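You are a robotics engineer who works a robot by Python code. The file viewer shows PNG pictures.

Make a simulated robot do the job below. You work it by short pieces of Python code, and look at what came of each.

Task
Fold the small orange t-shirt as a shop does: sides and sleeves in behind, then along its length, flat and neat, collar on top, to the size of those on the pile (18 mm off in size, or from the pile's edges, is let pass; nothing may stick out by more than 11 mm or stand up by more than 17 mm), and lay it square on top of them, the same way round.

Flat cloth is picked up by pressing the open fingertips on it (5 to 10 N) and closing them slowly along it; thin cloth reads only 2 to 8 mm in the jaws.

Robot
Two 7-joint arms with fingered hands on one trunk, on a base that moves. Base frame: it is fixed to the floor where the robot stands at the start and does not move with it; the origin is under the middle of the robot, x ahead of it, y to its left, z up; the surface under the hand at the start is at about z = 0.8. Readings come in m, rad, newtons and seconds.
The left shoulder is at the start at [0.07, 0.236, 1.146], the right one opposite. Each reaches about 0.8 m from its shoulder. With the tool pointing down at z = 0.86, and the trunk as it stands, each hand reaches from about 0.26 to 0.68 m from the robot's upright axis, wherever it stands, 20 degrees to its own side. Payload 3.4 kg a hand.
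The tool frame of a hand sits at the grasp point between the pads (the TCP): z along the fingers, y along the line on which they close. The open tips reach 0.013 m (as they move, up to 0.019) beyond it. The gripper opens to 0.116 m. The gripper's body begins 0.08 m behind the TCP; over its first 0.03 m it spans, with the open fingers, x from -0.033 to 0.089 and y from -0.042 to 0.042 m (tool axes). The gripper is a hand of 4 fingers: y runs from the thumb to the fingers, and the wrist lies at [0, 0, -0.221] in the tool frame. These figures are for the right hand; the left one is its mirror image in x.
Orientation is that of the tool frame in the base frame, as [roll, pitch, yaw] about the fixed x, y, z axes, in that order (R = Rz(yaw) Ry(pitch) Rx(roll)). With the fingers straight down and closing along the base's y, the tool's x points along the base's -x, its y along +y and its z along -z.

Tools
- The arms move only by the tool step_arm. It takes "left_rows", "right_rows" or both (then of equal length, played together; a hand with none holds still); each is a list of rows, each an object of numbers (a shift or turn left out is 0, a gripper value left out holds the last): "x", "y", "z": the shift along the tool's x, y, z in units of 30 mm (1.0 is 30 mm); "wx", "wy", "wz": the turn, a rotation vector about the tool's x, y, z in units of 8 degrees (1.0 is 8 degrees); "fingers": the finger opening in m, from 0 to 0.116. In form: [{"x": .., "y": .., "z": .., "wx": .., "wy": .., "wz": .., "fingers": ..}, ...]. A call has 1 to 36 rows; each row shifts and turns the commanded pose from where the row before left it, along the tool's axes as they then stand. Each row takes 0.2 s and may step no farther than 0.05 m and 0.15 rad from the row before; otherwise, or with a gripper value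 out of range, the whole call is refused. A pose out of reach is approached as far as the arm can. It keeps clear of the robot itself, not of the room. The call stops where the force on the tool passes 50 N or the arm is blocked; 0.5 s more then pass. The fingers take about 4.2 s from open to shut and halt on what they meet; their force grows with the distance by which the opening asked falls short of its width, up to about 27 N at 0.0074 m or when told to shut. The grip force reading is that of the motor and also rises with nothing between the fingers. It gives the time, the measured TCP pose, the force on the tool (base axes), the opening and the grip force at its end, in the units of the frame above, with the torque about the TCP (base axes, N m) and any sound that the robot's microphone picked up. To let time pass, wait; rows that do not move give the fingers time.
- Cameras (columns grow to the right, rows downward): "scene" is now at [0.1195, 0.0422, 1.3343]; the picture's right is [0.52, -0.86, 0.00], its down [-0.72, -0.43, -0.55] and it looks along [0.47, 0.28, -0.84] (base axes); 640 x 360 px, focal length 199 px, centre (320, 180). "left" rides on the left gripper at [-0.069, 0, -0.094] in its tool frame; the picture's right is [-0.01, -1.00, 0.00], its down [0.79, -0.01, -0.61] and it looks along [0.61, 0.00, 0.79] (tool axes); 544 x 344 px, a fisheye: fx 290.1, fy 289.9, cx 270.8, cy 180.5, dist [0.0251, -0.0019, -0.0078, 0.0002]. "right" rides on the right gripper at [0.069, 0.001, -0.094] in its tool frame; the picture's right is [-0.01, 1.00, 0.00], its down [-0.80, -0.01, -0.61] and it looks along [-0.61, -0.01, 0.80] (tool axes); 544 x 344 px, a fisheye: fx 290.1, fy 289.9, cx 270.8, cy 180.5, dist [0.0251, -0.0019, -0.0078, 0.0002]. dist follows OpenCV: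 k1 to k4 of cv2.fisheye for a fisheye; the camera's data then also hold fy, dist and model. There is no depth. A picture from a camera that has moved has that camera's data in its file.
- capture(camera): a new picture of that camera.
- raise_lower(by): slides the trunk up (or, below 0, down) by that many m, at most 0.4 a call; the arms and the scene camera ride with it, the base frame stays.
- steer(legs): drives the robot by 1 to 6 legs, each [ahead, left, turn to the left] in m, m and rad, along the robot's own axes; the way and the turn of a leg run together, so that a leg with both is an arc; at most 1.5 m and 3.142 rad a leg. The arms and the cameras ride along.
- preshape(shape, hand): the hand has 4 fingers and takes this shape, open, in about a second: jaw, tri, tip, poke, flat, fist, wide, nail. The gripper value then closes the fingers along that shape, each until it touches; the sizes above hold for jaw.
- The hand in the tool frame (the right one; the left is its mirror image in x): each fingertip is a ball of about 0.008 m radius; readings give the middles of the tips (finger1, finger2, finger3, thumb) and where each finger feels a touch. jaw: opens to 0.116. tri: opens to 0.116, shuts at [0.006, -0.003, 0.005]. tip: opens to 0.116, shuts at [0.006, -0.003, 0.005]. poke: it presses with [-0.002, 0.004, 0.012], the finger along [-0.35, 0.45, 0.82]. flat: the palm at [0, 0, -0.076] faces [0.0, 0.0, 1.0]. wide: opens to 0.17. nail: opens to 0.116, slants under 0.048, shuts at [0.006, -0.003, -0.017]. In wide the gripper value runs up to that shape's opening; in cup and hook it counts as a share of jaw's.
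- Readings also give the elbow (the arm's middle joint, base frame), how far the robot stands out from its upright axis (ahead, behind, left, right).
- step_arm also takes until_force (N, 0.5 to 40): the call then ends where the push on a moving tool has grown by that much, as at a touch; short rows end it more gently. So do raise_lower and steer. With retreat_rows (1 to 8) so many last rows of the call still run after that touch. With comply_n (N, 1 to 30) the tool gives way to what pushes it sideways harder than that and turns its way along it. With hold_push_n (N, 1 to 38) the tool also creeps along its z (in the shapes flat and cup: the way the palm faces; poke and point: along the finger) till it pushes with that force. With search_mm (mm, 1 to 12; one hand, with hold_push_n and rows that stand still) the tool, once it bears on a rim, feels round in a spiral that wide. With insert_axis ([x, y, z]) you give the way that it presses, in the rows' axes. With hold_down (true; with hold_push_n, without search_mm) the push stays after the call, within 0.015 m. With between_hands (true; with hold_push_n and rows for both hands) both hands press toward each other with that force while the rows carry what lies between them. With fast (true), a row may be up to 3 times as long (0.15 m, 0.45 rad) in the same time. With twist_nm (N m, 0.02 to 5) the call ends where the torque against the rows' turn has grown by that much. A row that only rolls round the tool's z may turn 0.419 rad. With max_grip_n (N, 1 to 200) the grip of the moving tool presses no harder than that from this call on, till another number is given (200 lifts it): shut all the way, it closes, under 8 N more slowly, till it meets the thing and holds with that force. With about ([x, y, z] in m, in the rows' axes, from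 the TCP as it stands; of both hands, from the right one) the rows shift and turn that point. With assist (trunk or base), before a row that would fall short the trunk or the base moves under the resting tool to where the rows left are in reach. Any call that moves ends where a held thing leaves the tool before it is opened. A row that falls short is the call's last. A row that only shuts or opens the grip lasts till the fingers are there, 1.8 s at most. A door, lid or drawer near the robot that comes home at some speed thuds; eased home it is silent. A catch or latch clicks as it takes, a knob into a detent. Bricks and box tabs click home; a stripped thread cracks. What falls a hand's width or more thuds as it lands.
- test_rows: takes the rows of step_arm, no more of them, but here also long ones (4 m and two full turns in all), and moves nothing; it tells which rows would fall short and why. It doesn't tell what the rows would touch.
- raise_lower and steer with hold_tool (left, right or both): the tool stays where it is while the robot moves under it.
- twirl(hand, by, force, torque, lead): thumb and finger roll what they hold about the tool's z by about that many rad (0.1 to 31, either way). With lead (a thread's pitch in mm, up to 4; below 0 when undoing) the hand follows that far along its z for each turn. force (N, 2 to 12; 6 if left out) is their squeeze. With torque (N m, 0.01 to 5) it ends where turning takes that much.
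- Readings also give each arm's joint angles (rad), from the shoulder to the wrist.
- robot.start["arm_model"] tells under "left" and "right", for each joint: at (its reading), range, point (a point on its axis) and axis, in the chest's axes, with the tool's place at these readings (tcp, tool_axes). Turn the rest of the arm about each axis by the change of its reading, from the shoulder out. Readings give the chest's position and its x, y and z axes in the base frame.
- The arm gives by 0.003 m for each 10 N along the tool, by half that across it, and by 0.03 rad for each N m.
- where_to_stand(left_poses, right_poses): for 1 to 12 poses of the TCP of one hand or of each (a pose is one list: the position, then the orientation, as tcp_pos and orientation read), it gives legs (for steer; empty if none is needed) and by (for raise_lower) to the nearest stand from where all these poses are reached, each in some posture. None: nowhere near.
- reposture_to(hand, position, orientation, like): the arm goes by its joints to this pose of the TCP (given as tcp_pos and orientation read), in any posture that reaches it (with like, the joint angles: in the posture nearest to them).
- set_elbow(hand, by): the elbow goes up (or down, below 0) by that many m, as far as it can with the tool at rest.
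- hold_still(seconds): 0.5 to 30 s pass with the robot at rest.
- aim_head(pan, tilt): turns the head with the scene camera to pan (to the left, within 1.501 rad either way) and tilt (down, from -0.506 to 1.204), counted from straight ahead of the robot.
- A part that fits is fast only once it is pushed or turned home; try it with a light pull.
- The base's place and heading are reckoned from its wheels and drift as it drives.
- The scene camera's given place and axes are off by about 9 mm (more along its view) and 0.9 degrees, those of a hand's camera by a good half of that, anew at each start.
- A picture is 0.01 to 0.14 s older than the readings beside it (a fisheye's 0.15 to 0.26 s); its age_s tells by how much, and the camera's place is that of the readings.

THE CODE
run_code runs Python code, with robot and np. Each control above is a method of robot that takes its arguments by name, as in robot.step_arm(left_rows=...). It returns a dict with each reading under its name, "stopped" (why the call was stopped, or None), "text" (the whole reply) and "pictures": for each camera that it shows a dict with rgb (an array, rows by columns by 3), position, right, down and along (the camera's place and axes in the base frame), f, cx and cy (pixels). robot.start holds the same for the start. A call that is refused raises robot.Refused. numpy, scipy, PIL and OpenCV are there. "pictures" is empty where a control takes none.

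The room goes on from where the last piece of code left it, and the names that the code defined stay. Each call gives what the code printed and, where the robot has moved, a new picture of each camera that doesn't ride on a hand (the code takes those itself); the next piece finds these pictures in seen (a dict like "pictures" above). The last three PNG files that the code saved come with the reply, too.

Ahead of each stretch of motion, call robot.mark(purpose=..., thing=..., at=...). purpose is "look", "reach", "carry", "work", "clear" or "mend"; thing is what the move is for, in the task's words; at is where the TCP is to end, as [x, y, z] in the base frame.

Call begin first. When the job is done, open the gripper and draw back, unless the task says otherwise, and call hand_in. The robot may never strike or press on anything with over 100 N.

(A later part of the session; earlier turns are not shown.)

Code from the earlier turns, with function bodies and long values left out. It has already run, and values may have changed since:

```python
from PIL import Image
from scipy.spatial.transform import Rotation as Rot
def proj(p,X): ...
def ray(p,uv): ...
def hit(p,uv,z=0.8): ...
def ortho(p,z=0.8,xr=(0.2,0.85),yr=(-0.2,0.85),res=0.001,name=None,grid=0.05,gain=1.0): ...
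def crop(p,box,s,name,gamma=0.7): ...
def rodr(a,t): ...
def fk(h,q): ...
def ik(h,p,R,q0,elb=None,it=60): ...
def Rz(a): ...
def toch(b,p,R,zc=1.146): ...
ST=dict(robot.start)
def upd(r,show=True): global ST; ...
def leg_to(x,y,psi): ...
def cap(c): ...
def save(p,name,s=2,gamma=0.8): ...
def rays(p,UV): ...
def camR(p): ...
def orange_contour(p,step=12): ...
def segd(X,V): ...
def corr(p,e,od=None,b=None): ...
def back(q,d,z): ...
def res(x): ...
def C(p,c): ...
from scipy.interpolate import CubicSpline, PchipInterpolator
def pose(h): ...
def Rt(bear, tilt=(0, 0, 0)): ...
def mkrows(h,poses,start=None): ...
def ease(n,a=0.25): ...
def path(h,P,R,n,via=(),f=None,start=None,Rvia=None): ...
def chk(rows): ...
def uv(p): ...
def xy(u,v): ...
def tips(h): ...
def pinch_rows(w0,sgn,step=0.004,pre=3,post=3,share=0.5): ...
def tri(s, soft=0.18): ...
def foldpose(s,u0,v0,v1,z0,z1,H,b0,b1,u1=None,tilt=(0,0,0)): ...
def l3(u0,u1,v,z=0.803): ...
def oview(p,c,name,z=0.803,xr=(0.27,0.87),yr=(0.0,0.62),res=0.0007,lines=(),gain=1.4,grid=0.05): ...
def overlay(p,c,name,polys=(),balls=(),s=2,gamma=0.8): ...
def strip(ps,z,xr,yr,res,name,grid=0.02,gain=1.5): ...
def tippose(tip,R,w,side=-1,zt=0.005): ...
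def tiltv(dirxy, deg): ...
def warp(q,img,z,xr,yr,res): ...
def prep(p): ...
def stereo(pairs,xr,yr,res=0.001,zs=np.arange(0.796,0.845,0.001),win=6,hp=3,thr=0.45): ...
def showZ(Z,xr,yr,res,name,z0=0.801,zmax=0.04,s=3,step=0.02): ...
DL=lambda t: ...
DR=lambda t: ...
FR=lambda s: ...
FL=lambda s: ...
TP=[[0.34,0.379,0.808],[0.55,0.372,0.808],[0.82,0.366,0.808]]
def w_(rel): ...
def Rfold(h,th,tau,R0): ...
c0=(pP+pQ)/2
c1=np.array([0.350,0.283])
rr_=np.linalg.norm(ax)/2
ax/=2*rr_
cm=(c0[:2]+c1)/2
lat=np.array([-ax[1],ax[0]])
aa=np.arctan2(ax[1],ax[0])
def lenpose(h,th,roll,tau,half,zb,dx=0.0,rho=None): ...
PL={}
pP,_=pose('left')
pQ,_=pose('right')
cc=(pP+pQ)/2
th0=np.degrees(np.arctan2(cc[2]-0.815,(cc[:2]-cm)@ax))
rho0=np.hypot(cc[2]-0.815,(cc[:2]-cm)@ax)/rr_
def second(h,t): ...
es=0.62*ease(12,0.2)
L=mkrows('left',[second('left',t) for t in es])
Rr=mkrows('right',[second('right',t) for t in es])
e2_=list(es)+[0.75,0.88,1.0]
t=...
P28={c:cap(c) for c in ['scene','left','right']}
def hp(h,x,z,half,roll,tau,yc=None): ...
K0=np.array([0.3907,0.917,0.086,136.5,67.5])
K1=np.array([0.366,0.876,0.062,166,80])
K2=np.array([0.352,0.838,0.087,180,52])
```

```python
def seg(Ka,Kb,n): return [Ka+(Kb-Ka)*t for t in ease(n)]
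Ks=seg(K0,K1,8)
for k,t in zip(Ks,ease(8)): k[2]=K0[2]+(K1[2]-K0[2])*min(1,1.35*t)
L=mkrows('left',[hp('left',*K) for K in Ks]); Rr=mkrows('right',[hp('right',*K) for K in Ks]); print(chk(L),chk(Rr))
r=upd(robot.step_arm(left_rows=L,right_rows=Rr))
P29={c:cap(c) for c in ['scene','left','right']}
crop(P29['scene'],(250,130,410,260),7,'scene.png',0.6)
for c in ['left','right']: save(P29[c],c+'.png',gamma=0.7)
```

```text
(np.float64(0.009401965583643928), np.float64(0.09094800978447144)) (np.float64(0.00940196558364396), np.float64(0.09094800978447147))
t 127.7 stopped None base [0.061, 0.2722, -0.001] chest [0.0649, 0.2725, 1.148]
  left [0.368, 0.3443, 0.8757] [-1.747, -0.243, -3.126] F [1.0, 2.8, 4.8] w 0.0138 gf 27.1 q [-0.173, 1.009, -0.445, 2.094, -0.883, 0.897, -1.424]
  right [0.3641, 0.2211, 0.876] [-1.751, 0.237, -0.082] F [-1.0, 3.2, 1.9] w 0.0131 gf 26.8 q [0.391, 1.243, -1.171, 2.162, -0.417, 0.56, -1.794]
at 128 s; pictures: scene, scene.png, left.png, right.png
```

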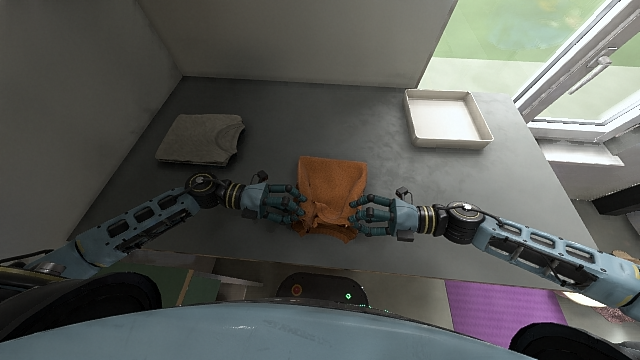

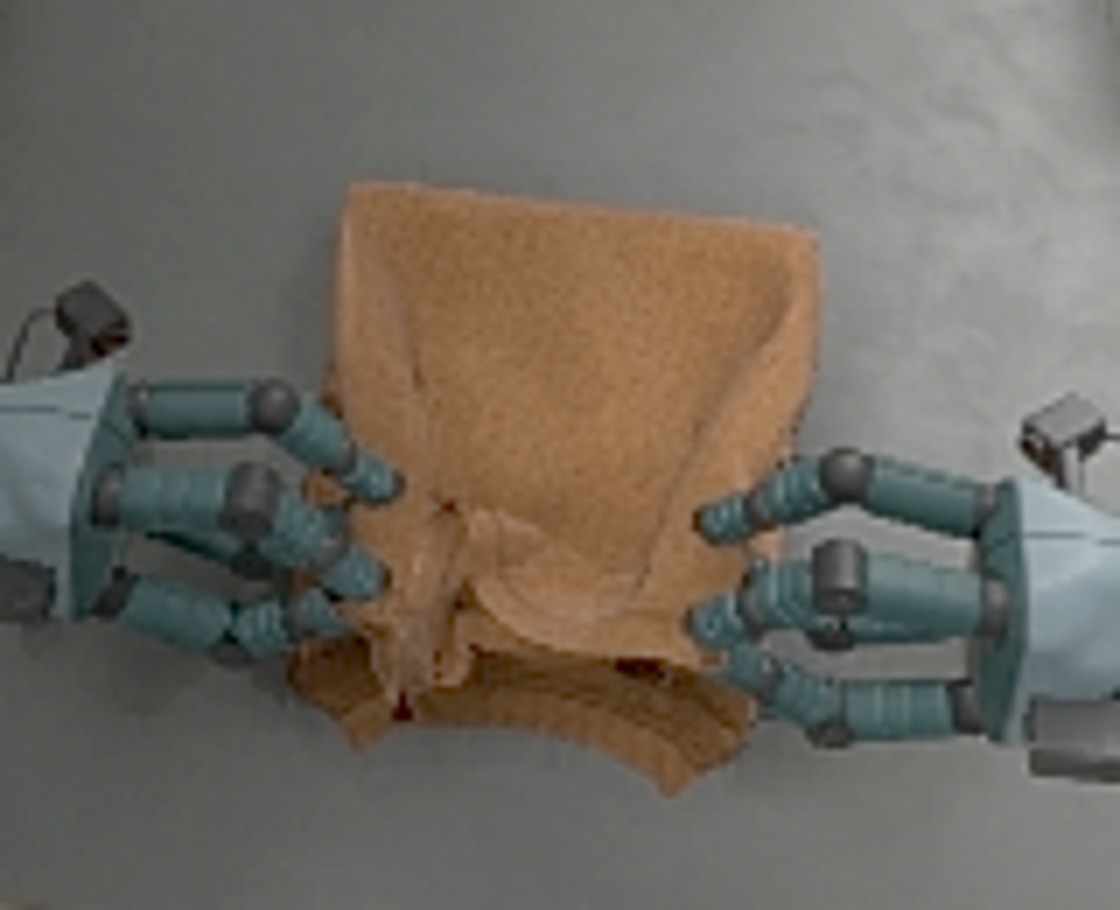

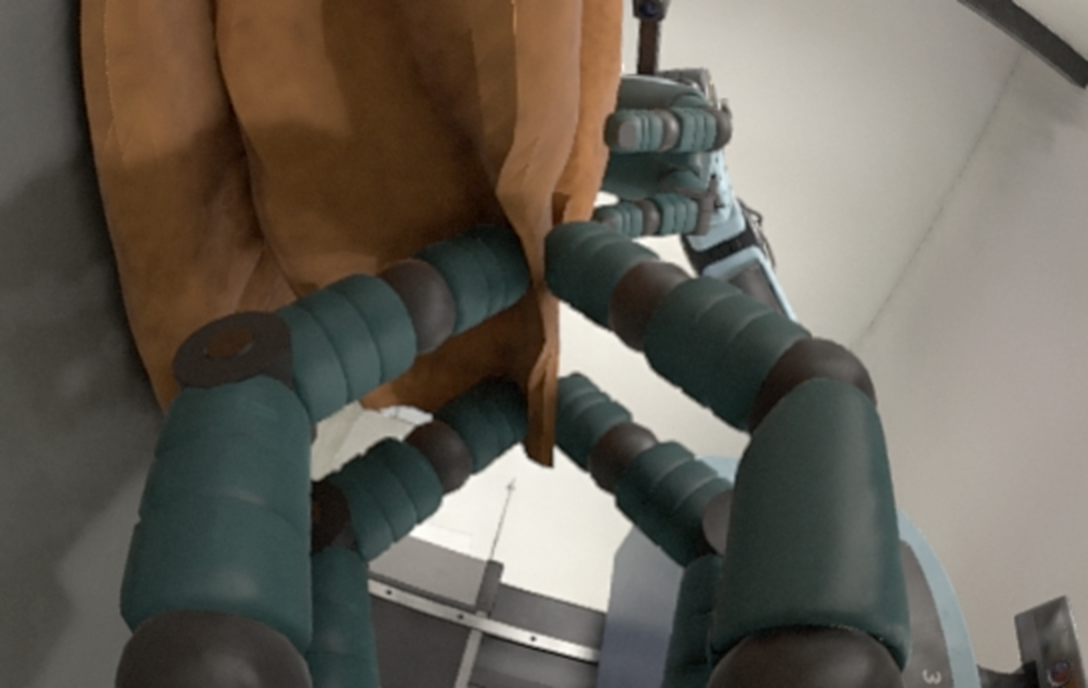

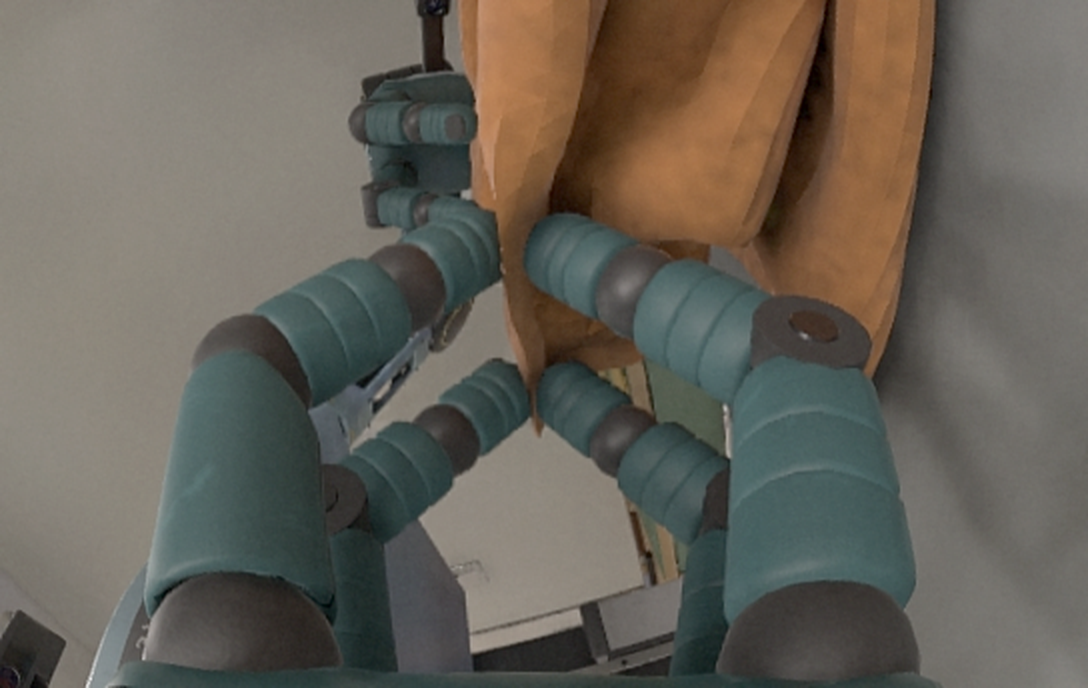

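```python
K2=np.array([0.354,0.840,0.089,180,54])
KI=PchipInterpolator([0,0.35,0.7,1],np.array([K1,[0.361,0.863,0.070,174,71],[0.357,0.850,0.082,179,62],K2]))
Ks=[KI(t) for t in ease(10)]
L=mkrows('left',[hp('left',*K) for K in Ks]); Rr=mkrows('right',[hp('right',*K) for K in Ks]); print(chk(L),chk(Rr))
r=upd(robot.step_arm(left_rows=L,right_rows=Rr))
P30={c:cap(c) for c in ['scene','left','right']}
oview(P30['scene'],'scene','a.png',z=0.82,gain=1.7,xr=(0.26,0.62),yr=(0.1,0.46),res=0.0004)
for c in ['left','right']: save(P30[c],c+'.png',gamma=0.7)
```

```text
(np.float64(0.006877818845674522), np.float64(0.07737209271277617)) (np.float64(0.0068778188456745356), np.float64(0.07737209271277617))
t 134.5 stopped None base [0.061, 0.2722, -0.001] chest [0.0649, 0.2726, 1.1489]
  left [0.3573, 0.3726, 0.8402] [-2.201, 0.007, 3.112] F [0.5, 2.1, 4.0] w 0.0136 gf 27.2 q [-0.054, 1.234, -0.539, 2.29, -1.374, 0.796, -1.169]
  right [0.351, 0.194, 0.8399] [-2.201, 0.0, -0.028] F [-1.0, 1.8, 2.3] w 0.013 gf 27.2 q [0.787, 1.351, -1.484, 2.347, -1.349, 0.48, -1.058]
at 135 s; pictures: scene, a.png, left.png, right.png
```

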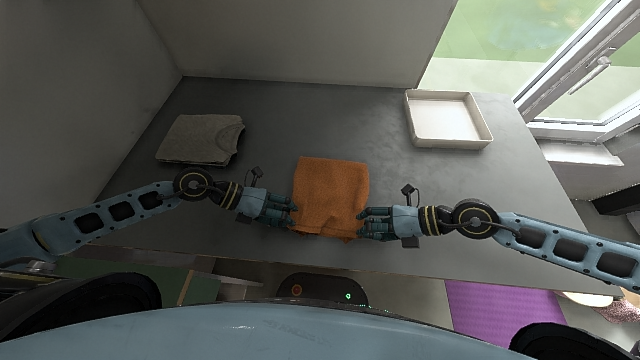

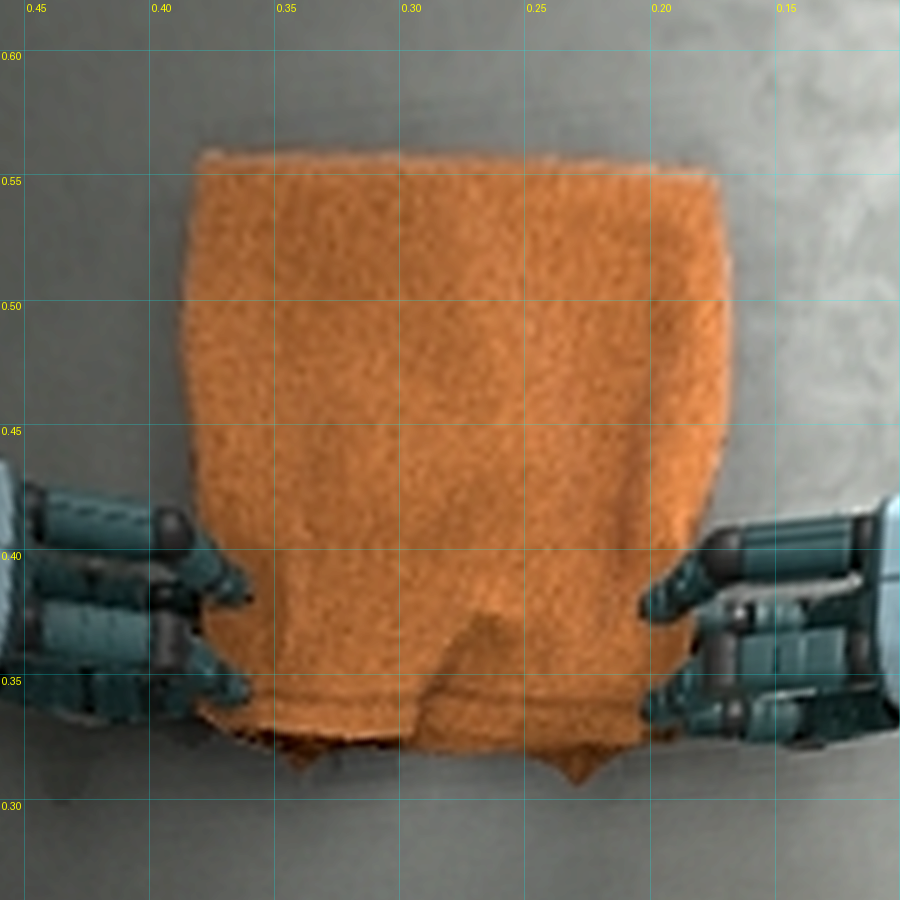

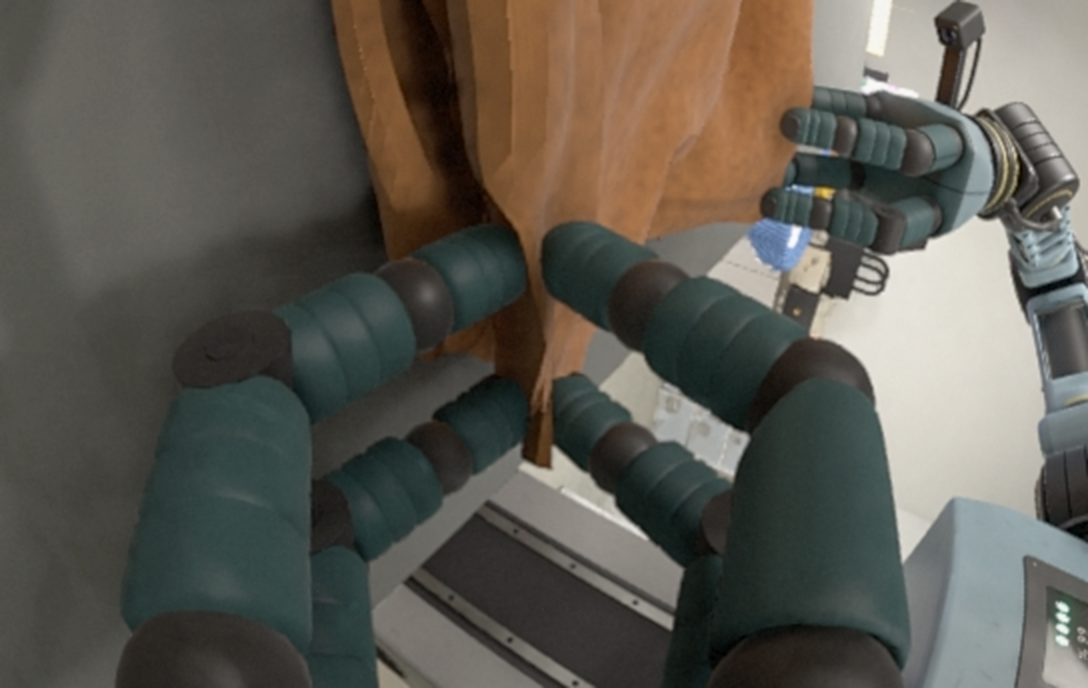

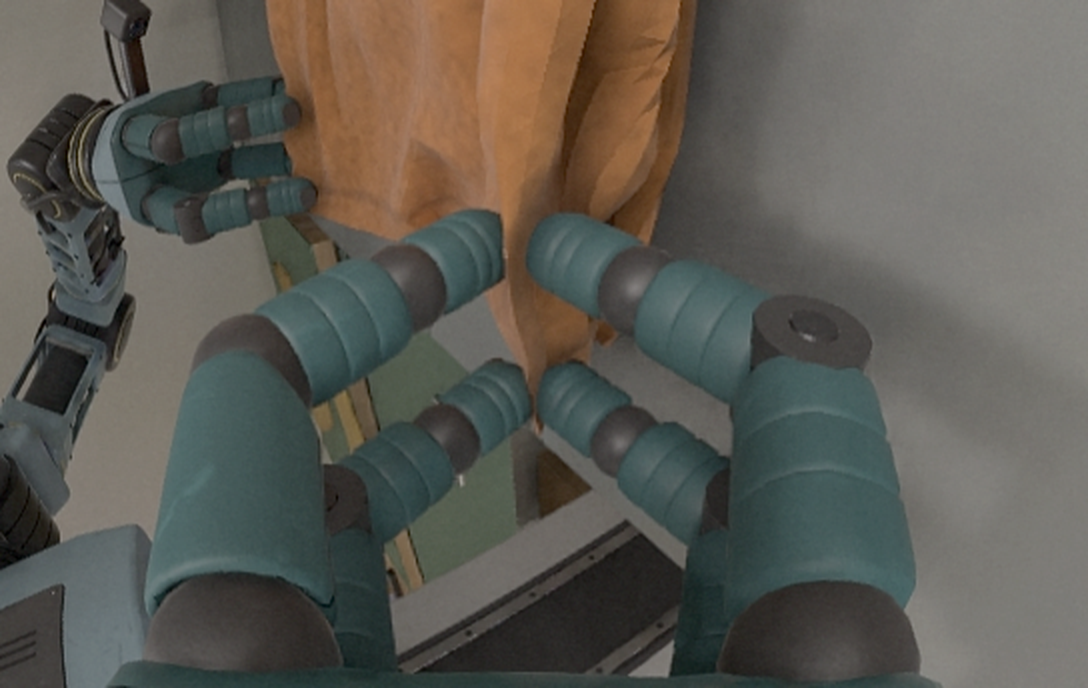

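```python
seq=[([0.355,0.837,0.0895,180,51],0.0),([0.3555,0.835,0.0895,180,49],0.0),([0.3555,0.836,0.089,180,49],0.005),([0.3555,0.837,0.089,180,49],0.010),([0.3555,0.8385,0.089,180,49],0.015),([0.3555,0.840,0.090,180,49],0.020),
     ([0.3555,0.841,0.094,180,49],0.024),([0.3555,0.842,0.102,180,49],0.024),([0.3555,0.843,0.113,180,48],0.024),([0.3555,0.848,0.126,180,46],0.024),([0.357,0.862,0.138,180,42],0.024),([0.361,0.885,0.146,180,37],0.024),([0.366,0.905,0.149,180,33],0.024),([0.369,0.915,0.15,180,31],0.024)]
PL={h:[(*hp(h,*K)[:2],w) for K,w in seq] for h in ['left','right']}
L=mkrows('left',PL['left']); Rr=mkrows('right',PL['right']); print(chk(L),chk(Rr))
t=robot.test_rows(left_rows=L,right_rows=Rr)['text']; print(t)
if t.startswith('every'):
    robot.mark(purpose='clear',thing='folded orange t-shirt',at=[*map(float,PL['left'][-1][0])])
    r=upd(robot.step_arm(left_rows=L,right_rows=Rr))
    P31={c:cap(c) for c in ['scene','left','right']}
    oview(P31['scene'],'scene','a.png',z=0.82,gain=1.7,xr=(0.26,0.62),yr=(0.1,0.46),res=0.0004)
    for c in ['left','right']: save(P31[c],c+'.png',gamma=0.7)
```

```text
(np.float64(0.024678207357668205), np.float64(0.0872664625997164)) (np.float64(0.02467820735766821), np.float64(0.0872664625997164))
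every row is in reach
left fingertips at the last pose, as now bent (base frame): [[0.393, 0.437, 0.91], [0.355, 0.438, 0.911], [0.355, 0.424, 0.918], [0.393, 0.423, 0.918]]
right fingertips at the last pose, as now bent (base frame): [[0.384, 0.127, 0.911], [0.346, 0.128, 0.909], [0.347, 0.14, 0.917], [0.385, 0.142, 0.919]]
t 142.3 stopped None base [0.061, 0.2722, -0.001] chest [0.065, 0.2726, 1.1489]
  left [0.3731, 0.4326, 0.9146] [-2.601, -0.002, 3.11] F [0.3, 1.3, 2.4] w 0.0242 gf 0.0 q [0.239, 1.375, -0.384, 2.457, -1.452, 1.208, -0.716]
  right [0.367, 0.132, 0.9146] [-2.594, 0.002, -0.024] F [-0.5, 0.7, 1.4] w 0.0232 gf 0.0 q [1.059, 1.457, -1.248, 2.513, -1.463, 1.033, -0.583]
at 142 s; pictures: scene, a.png, left.png, right.png
```

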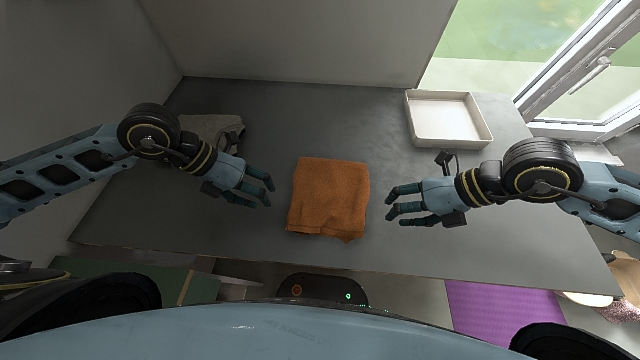

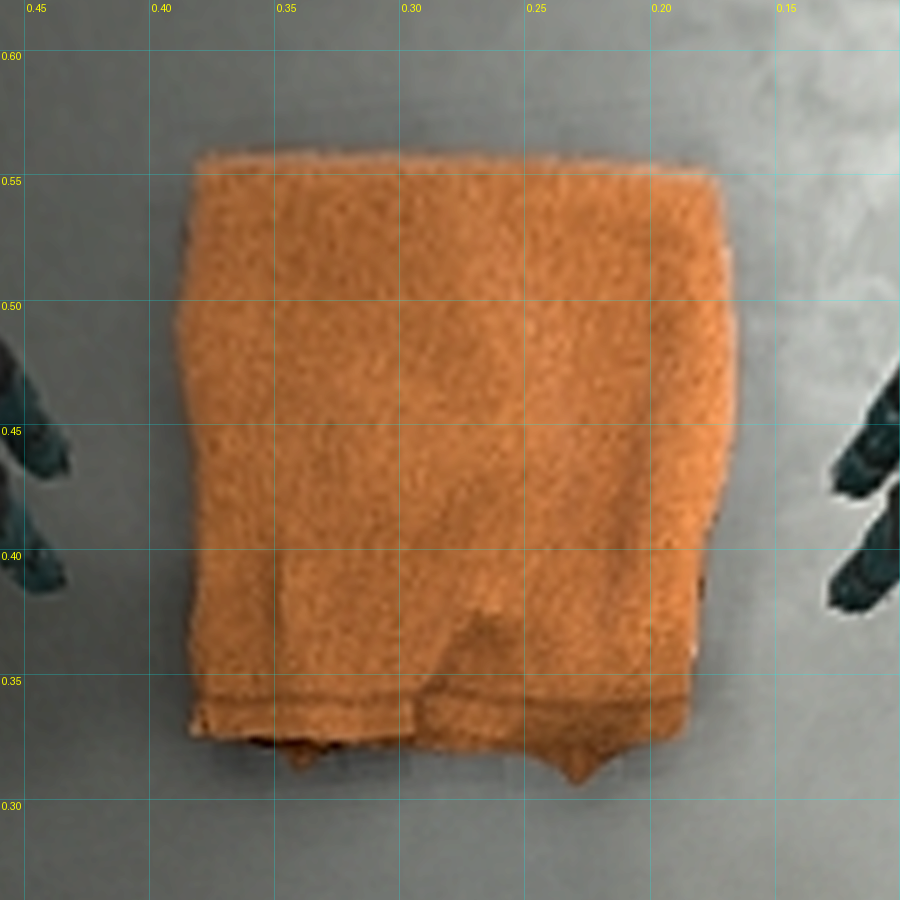

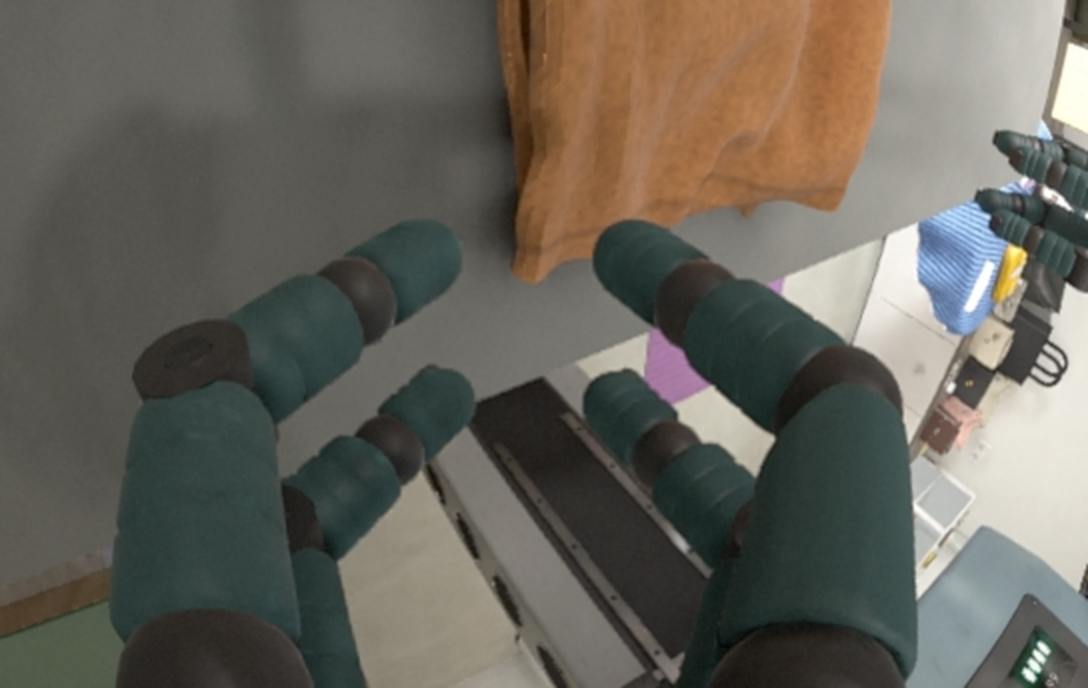

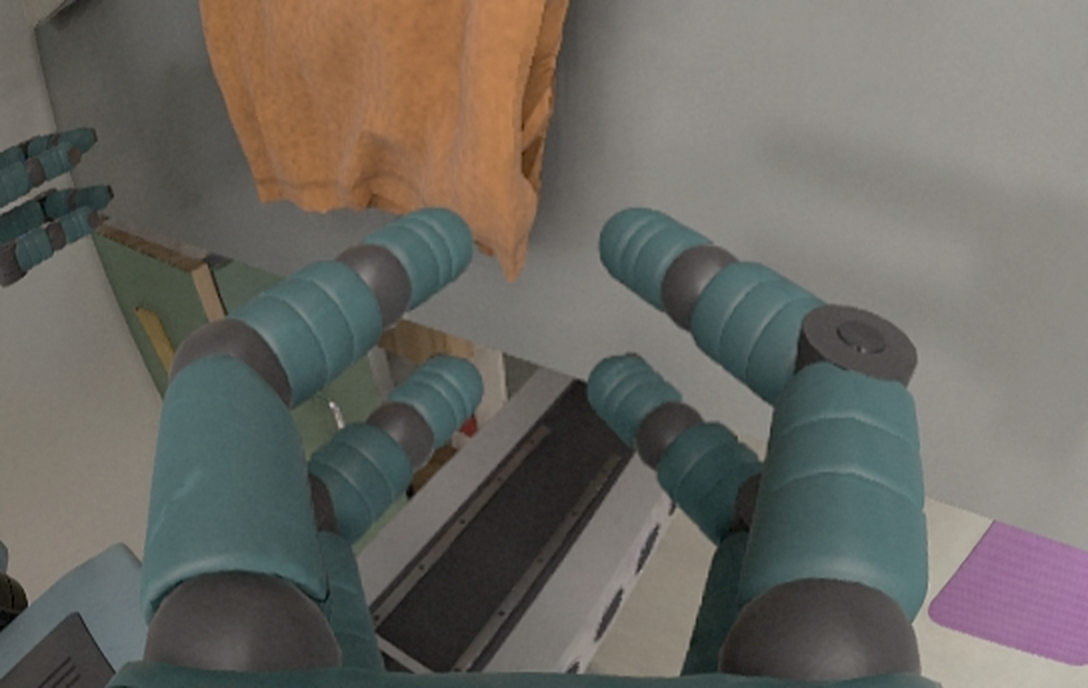

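```python
P32={c:cap(c) for c in ['scene','left','right']}
xr,yr=(0.28,0.58),(0.14,0.42)
Z,S=stereo([(P32['left'],'left'),(P32['right'],'right')],xr,yr,zs=np.arange(0.796,0.865,0.001),thr=0.25,win=7); showZ(Z,xr,yr,0.001,'a.png',zmax=0.06)
ims=[strip([(P32['left'],'left'),(P32['right'],'right'),(P32['scene'],'scene')],z,(0.29,0.57),(0.15,0.41),0.0006,None,gain=1.4) for z in [0.825,0.84]]
Image.fromarray(np.vstack(ims)).save('b.png')
```

```text
at 142 s; pictures: a.png, b.png
```

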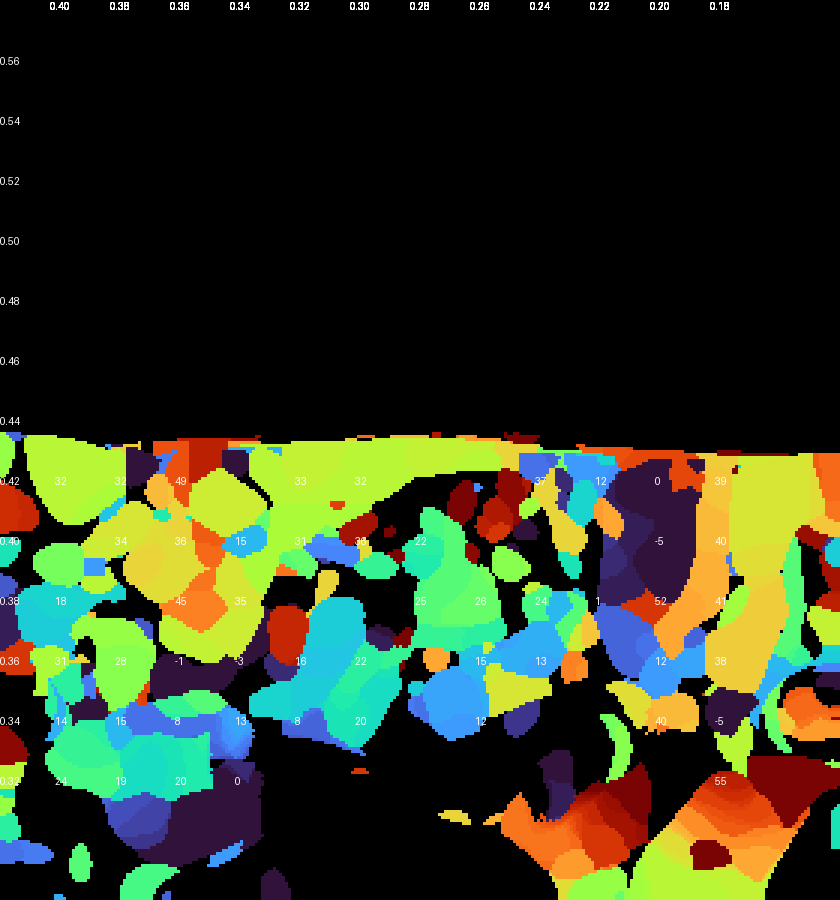

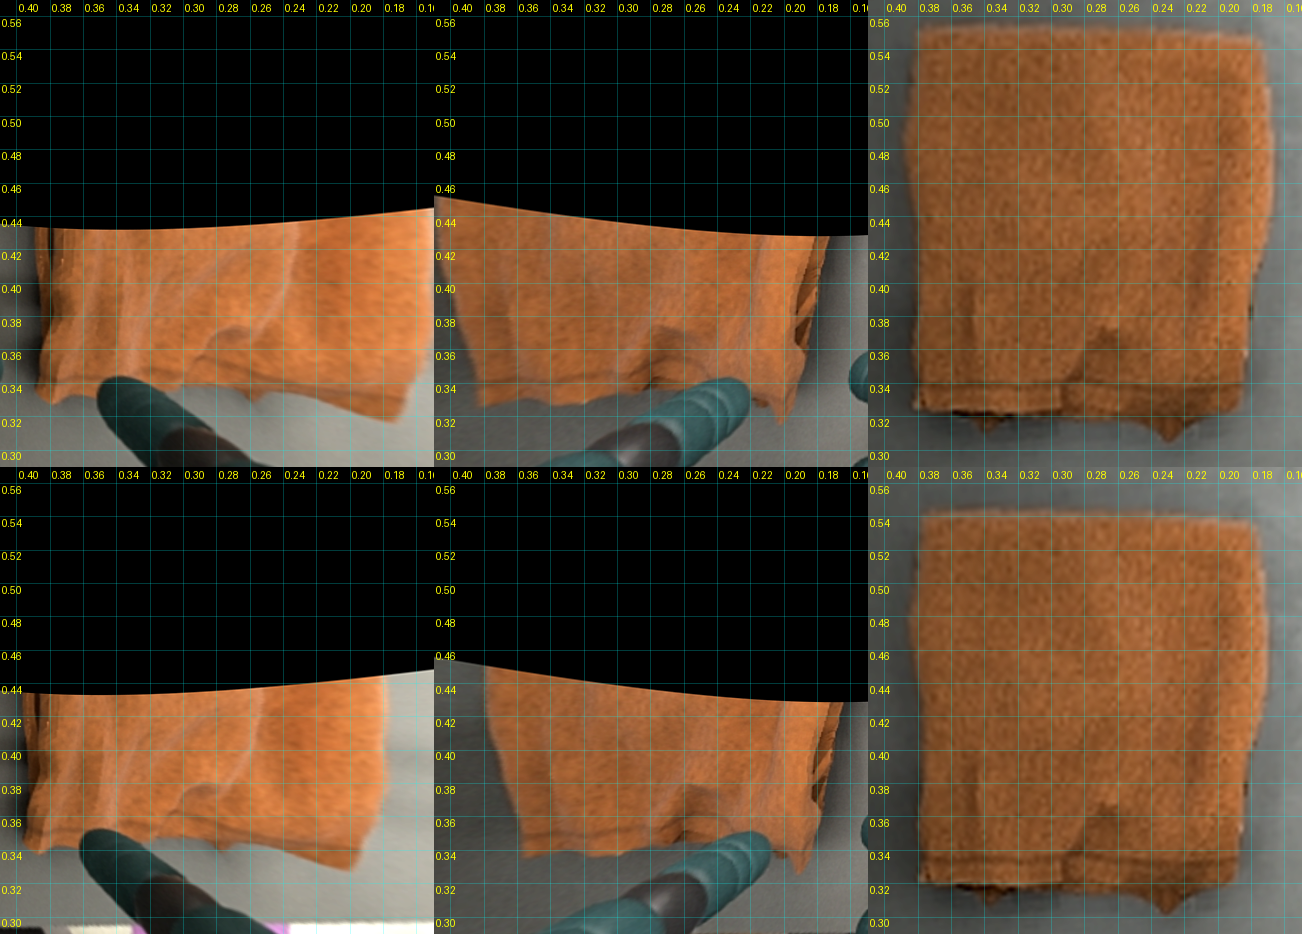

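```python
robot.mark(purpose='reach',thing='fold edge of the folded orange t-shirt',at=[0.545,0.277,0.815])
r=upd(robot.steer(legs=[leg_to(0.17,0.30,np.radians(10))]))
W4=0.030; bF=268.0; gF=np.array([0.545,0.277])
pl=path('left',[*gF,0.90],Rt(bF),18,f=W4,via=[(0.51,0.38,0.93)])
RRp=Rt(272,tiltv([0,-1],38)); pr=path('right',[0.56,0.06,0.94],RRp,18,f=0.116)
L=mkrows('left',pl); Rr=mkrows('right',pr); print(chk(L),chk(Rr))
tl=pl+[([*gF,0.814],Rt(bF),0.0),([0.49,0.30,1.07],Rt(bF),0.0),([0.56,0.45,1.09],Rt(220),0.0),([0.60,0.56,1.08],Rt(182.5,tiltv([0,1],10)),0.0),([0.597,0.72,0.99],Rt(182.5,tiltv([0,1],15)),0.0),([0.593,0.80,0.86],Rt(182.5,tiltv([0,1],15)),0.0)]
tr=pr+[pr[-1]]*6
print(robot.test_rows(left_rows=mkrows('left',tl),right_rows=mkrows('right',tr))['text'])
```

```text
t 143.9 stopped None base [0.1676, 0.304, 0.176] chest [0.1726, 0.3008, 1.1489]
  left [0.448, 0.5122, 0.9141] [-2.599, -0.003, -2.997] F [-0.5, 1.7, 2.6] w 0.0242 gf 0.0 q [0.239, 1.375, -0.384, 2.456, -1.452, 1.21, -0.717]
  right [0.4944, 0.215, 0.9146] [-2.597, 0.009, 0.152] F [-0.4, 0.7, 1.2] w 0.0232 gf 0.0 q [1.061, 1.452, -1.246, 2.508, -1.456, 1.042, -0.581]
(np.float64(0.019044413389297108), np.float64(0.10630297144273121)) (np.float64(0.012259191405128926), np.float64(0.11966067205109882))
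every row is in reach
left fingertips at the last pose, as now bent (base frame): [[0.61, 0.819, 0.851], [0.572, 0.817, 0.85], [0.574, 0.778, 0.86], [0.612, 0.78, 0.86]]
right fingertips at the last pose, as now bent (base frame): [[0.54, 0.047, 0.925], [0.539, 0.077, 0.947], [0.579, 0.078, 0.948], [0.58, 0.049, 0.926]]
at 144 s; pictures: scene
```

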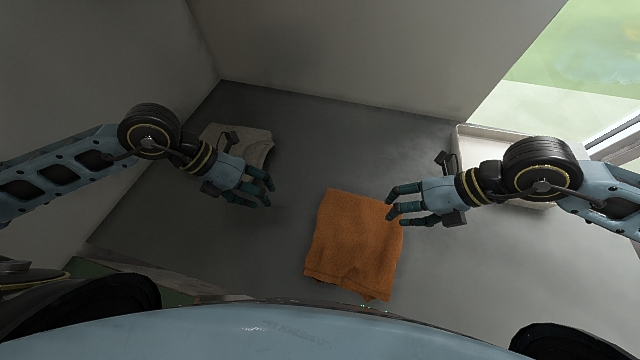

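```python
r=upd(robot.step_arm(left_rows=L,right_rows=Rr))
P33={c:cap(c) for c in ['scene','left','right']}
T=tips('left'); G=T.copy(); G[:,2]=0.812
overlay(P33['left'],'left','left.png',[],list(G),gamma=0.7); save(P33['right'],'right.png',gamma=0.7)
strip([(P33['left'],'left'),(P33['scene'],'scene')],0.822,(0.28,0.62),(0.13,0.43),0.0005,'a.png',gain=1.5);
```

```text
t 148.7 stopped None base [0.1677, 0.304, 0.176] chest [0.1723, 0.2982, 1.1497]
  left [0.5444, 0.2761, 0.8996] [3.142, 0.0, -1.604] F [-0.3, 0.4, 0.1] w 0.0292 gf 0.0 q [1.271, 0.017, -1.389, 1.637, -1.866, 1.756, 1.354]
  right [0.5597, 0.0594, 0.9406] [-3.117, 0.663, -1.529] F [-1.4, 0.8, 1.9] w 0.1154 gf 0.1 q [1.012, 1.876, -1.216, 2.176, -0.883, 1.073, 0.22]
at 149 s; pictures: scene, left.png, right.png, a.png
```

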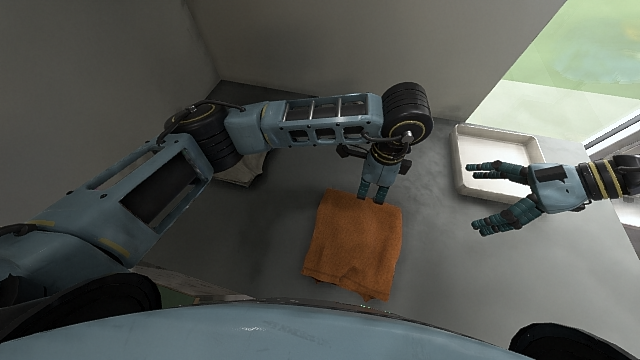

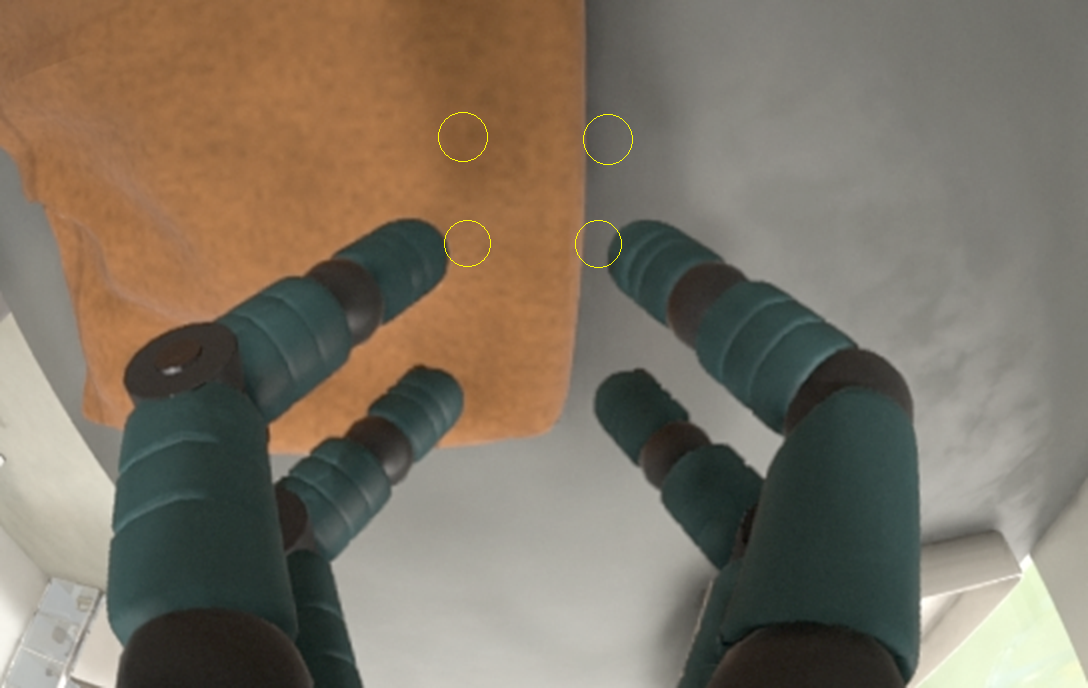

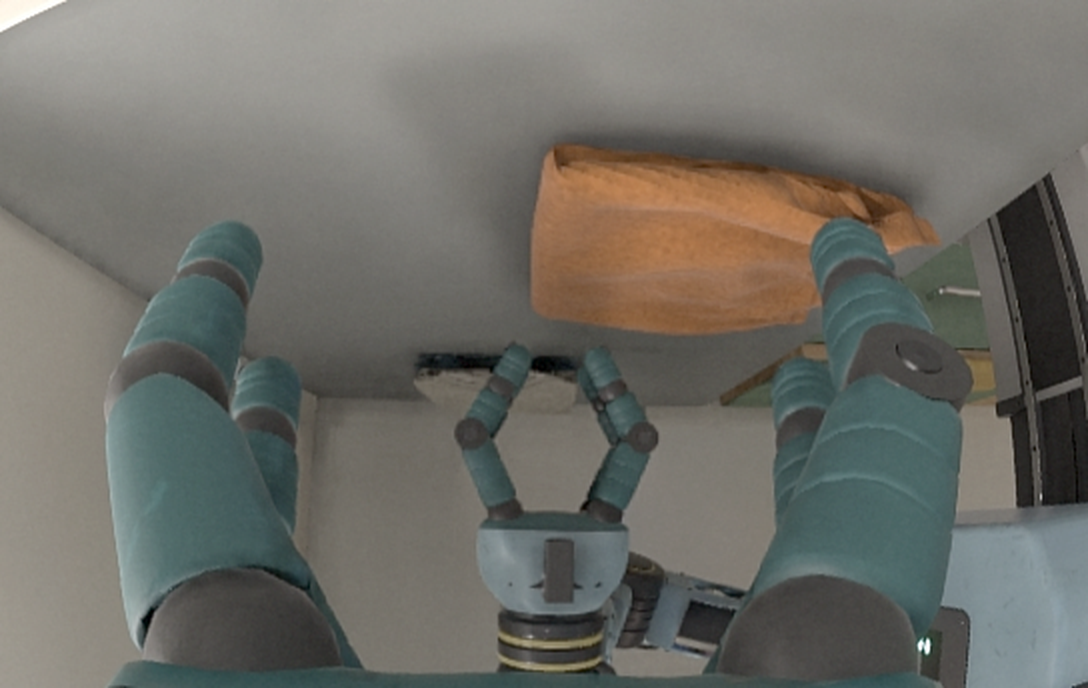

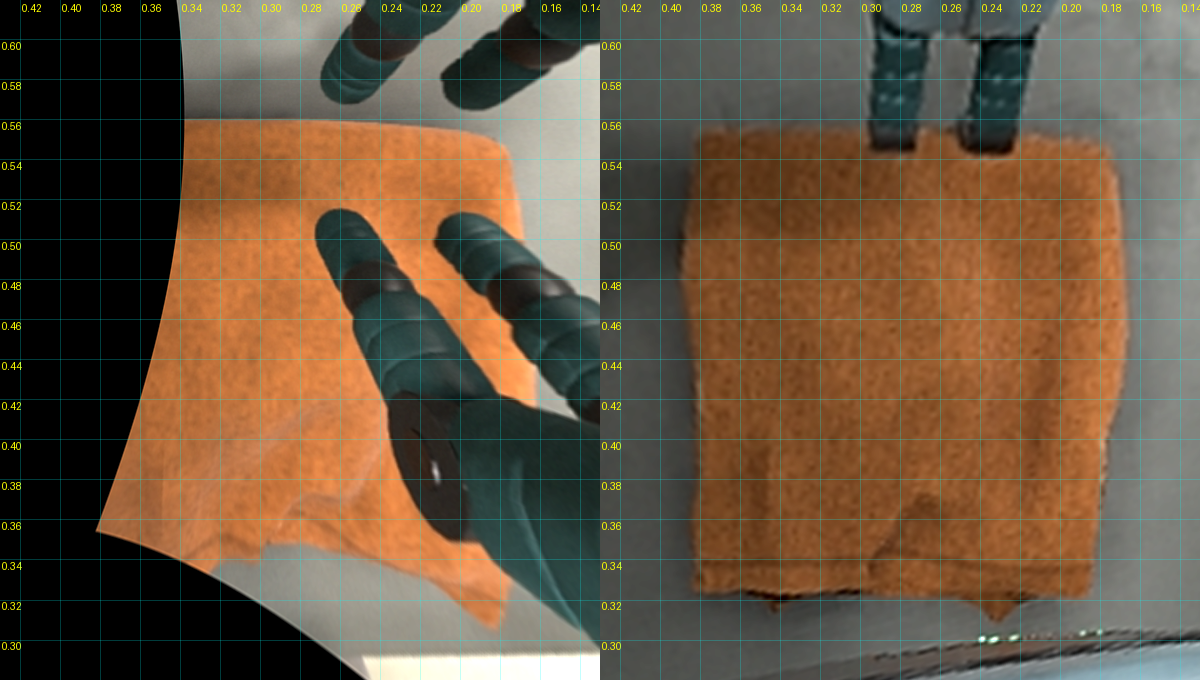

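```python
gF=np.array([0.5475,0.279]); RF=Rt(bF,tiltv([1,0],10))
pl=path('left',[*gF,0.828],RF,7)
r=upd(robot.step_arm(left_rows=mkrows('left',pl)),False)
r=upd(robot.step_arm(left_rows=mkrows('left',[([*gF,z],RF,None) for z in [0.824,0.821,0.818,0.815]]),until_force=4))
P34={c:cap(c) for c in ['left','right']}; print(tips('left'))
save(P34['left'],'a.png',gamma=0.7)
robot.mark(purpose='work',thing='pinch the fold edge of the folded orange t-shirt',at=[0.537,0.279,0.815])
r=upd(robot.step_arm(left_rows=pinch_rows(W4,1,share=0.3),hold_push_n=7))
P35={c:cap(c) for c in ['scene','left','right']}; print(tips('left'))
save(P35['left'],'b.png',gamma=0.7); crop(P35['right'],(200,40,500,240),4,'c.png',0.7)
```

```text
t 152.0 stopped stopped in row 4 (left hand): the force on the tool changed by as much as was asked; the commanded pose now lies on the row's line, as far along as the tool got base [0.1677, 0.304, 0.176] chest [0.1725, 0.2982, 1.1497]
  left [0.547, 0.2787, 0.8187] [2.962, -0.012, -1.604] F [0.2, 0.6, 0.8] w 0.0298 gf 0.2 q [1.15, -0.019, -1.464, 1.386, -1.836, 1.656, 1.175]
  right [0.5599, 0.0594, 0.9404] [-3.117, 0.663, -1.527] F [-1.3, 0.9, 1.5] w 0.1154 gf 0.2 q [1.011, 1.874, -1.216, 2.176, -0.883, 1.073, 0.22]
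[[0.5249 0.2986 0.8188]
 [0.523  0.2608 0.8185]
 [0.567  0.2592 0.8098]
 [0.5697 0.2963 0.8097]]
t 155.3 stopped None base [0.1677, 0.304, 0.176] chest [0.1726, 0.2982, 1.1498]
  left [0.5387, 0.2795, 0.8147] [2.971, -0.01, -1.602] F [4.2, 0.0, 6.1] w 0.0162 gf 27.3 q [1.14, -0.002, -1.477, 1.431, -1.85, 1.648, 1.204]
  right [0.5598, 0.0594, 0.9405] [-3.117, 0.663, -1.527] F [-1.4, 1.3, 1.2] w 0.1154 gf 0.1 q [1.012, 1.876, -1.216, 2.176, -0.883, 1.073, 0.22]
[[0.5344 0.2992 0.8155]
 [0.5291 0.2607 0.8141]
 [0.546  0.2598 0.8128]
 [0.5493 0.2986 0.8109]]
at 155 s; pictures: scene, a.png, b.png, c.png
```

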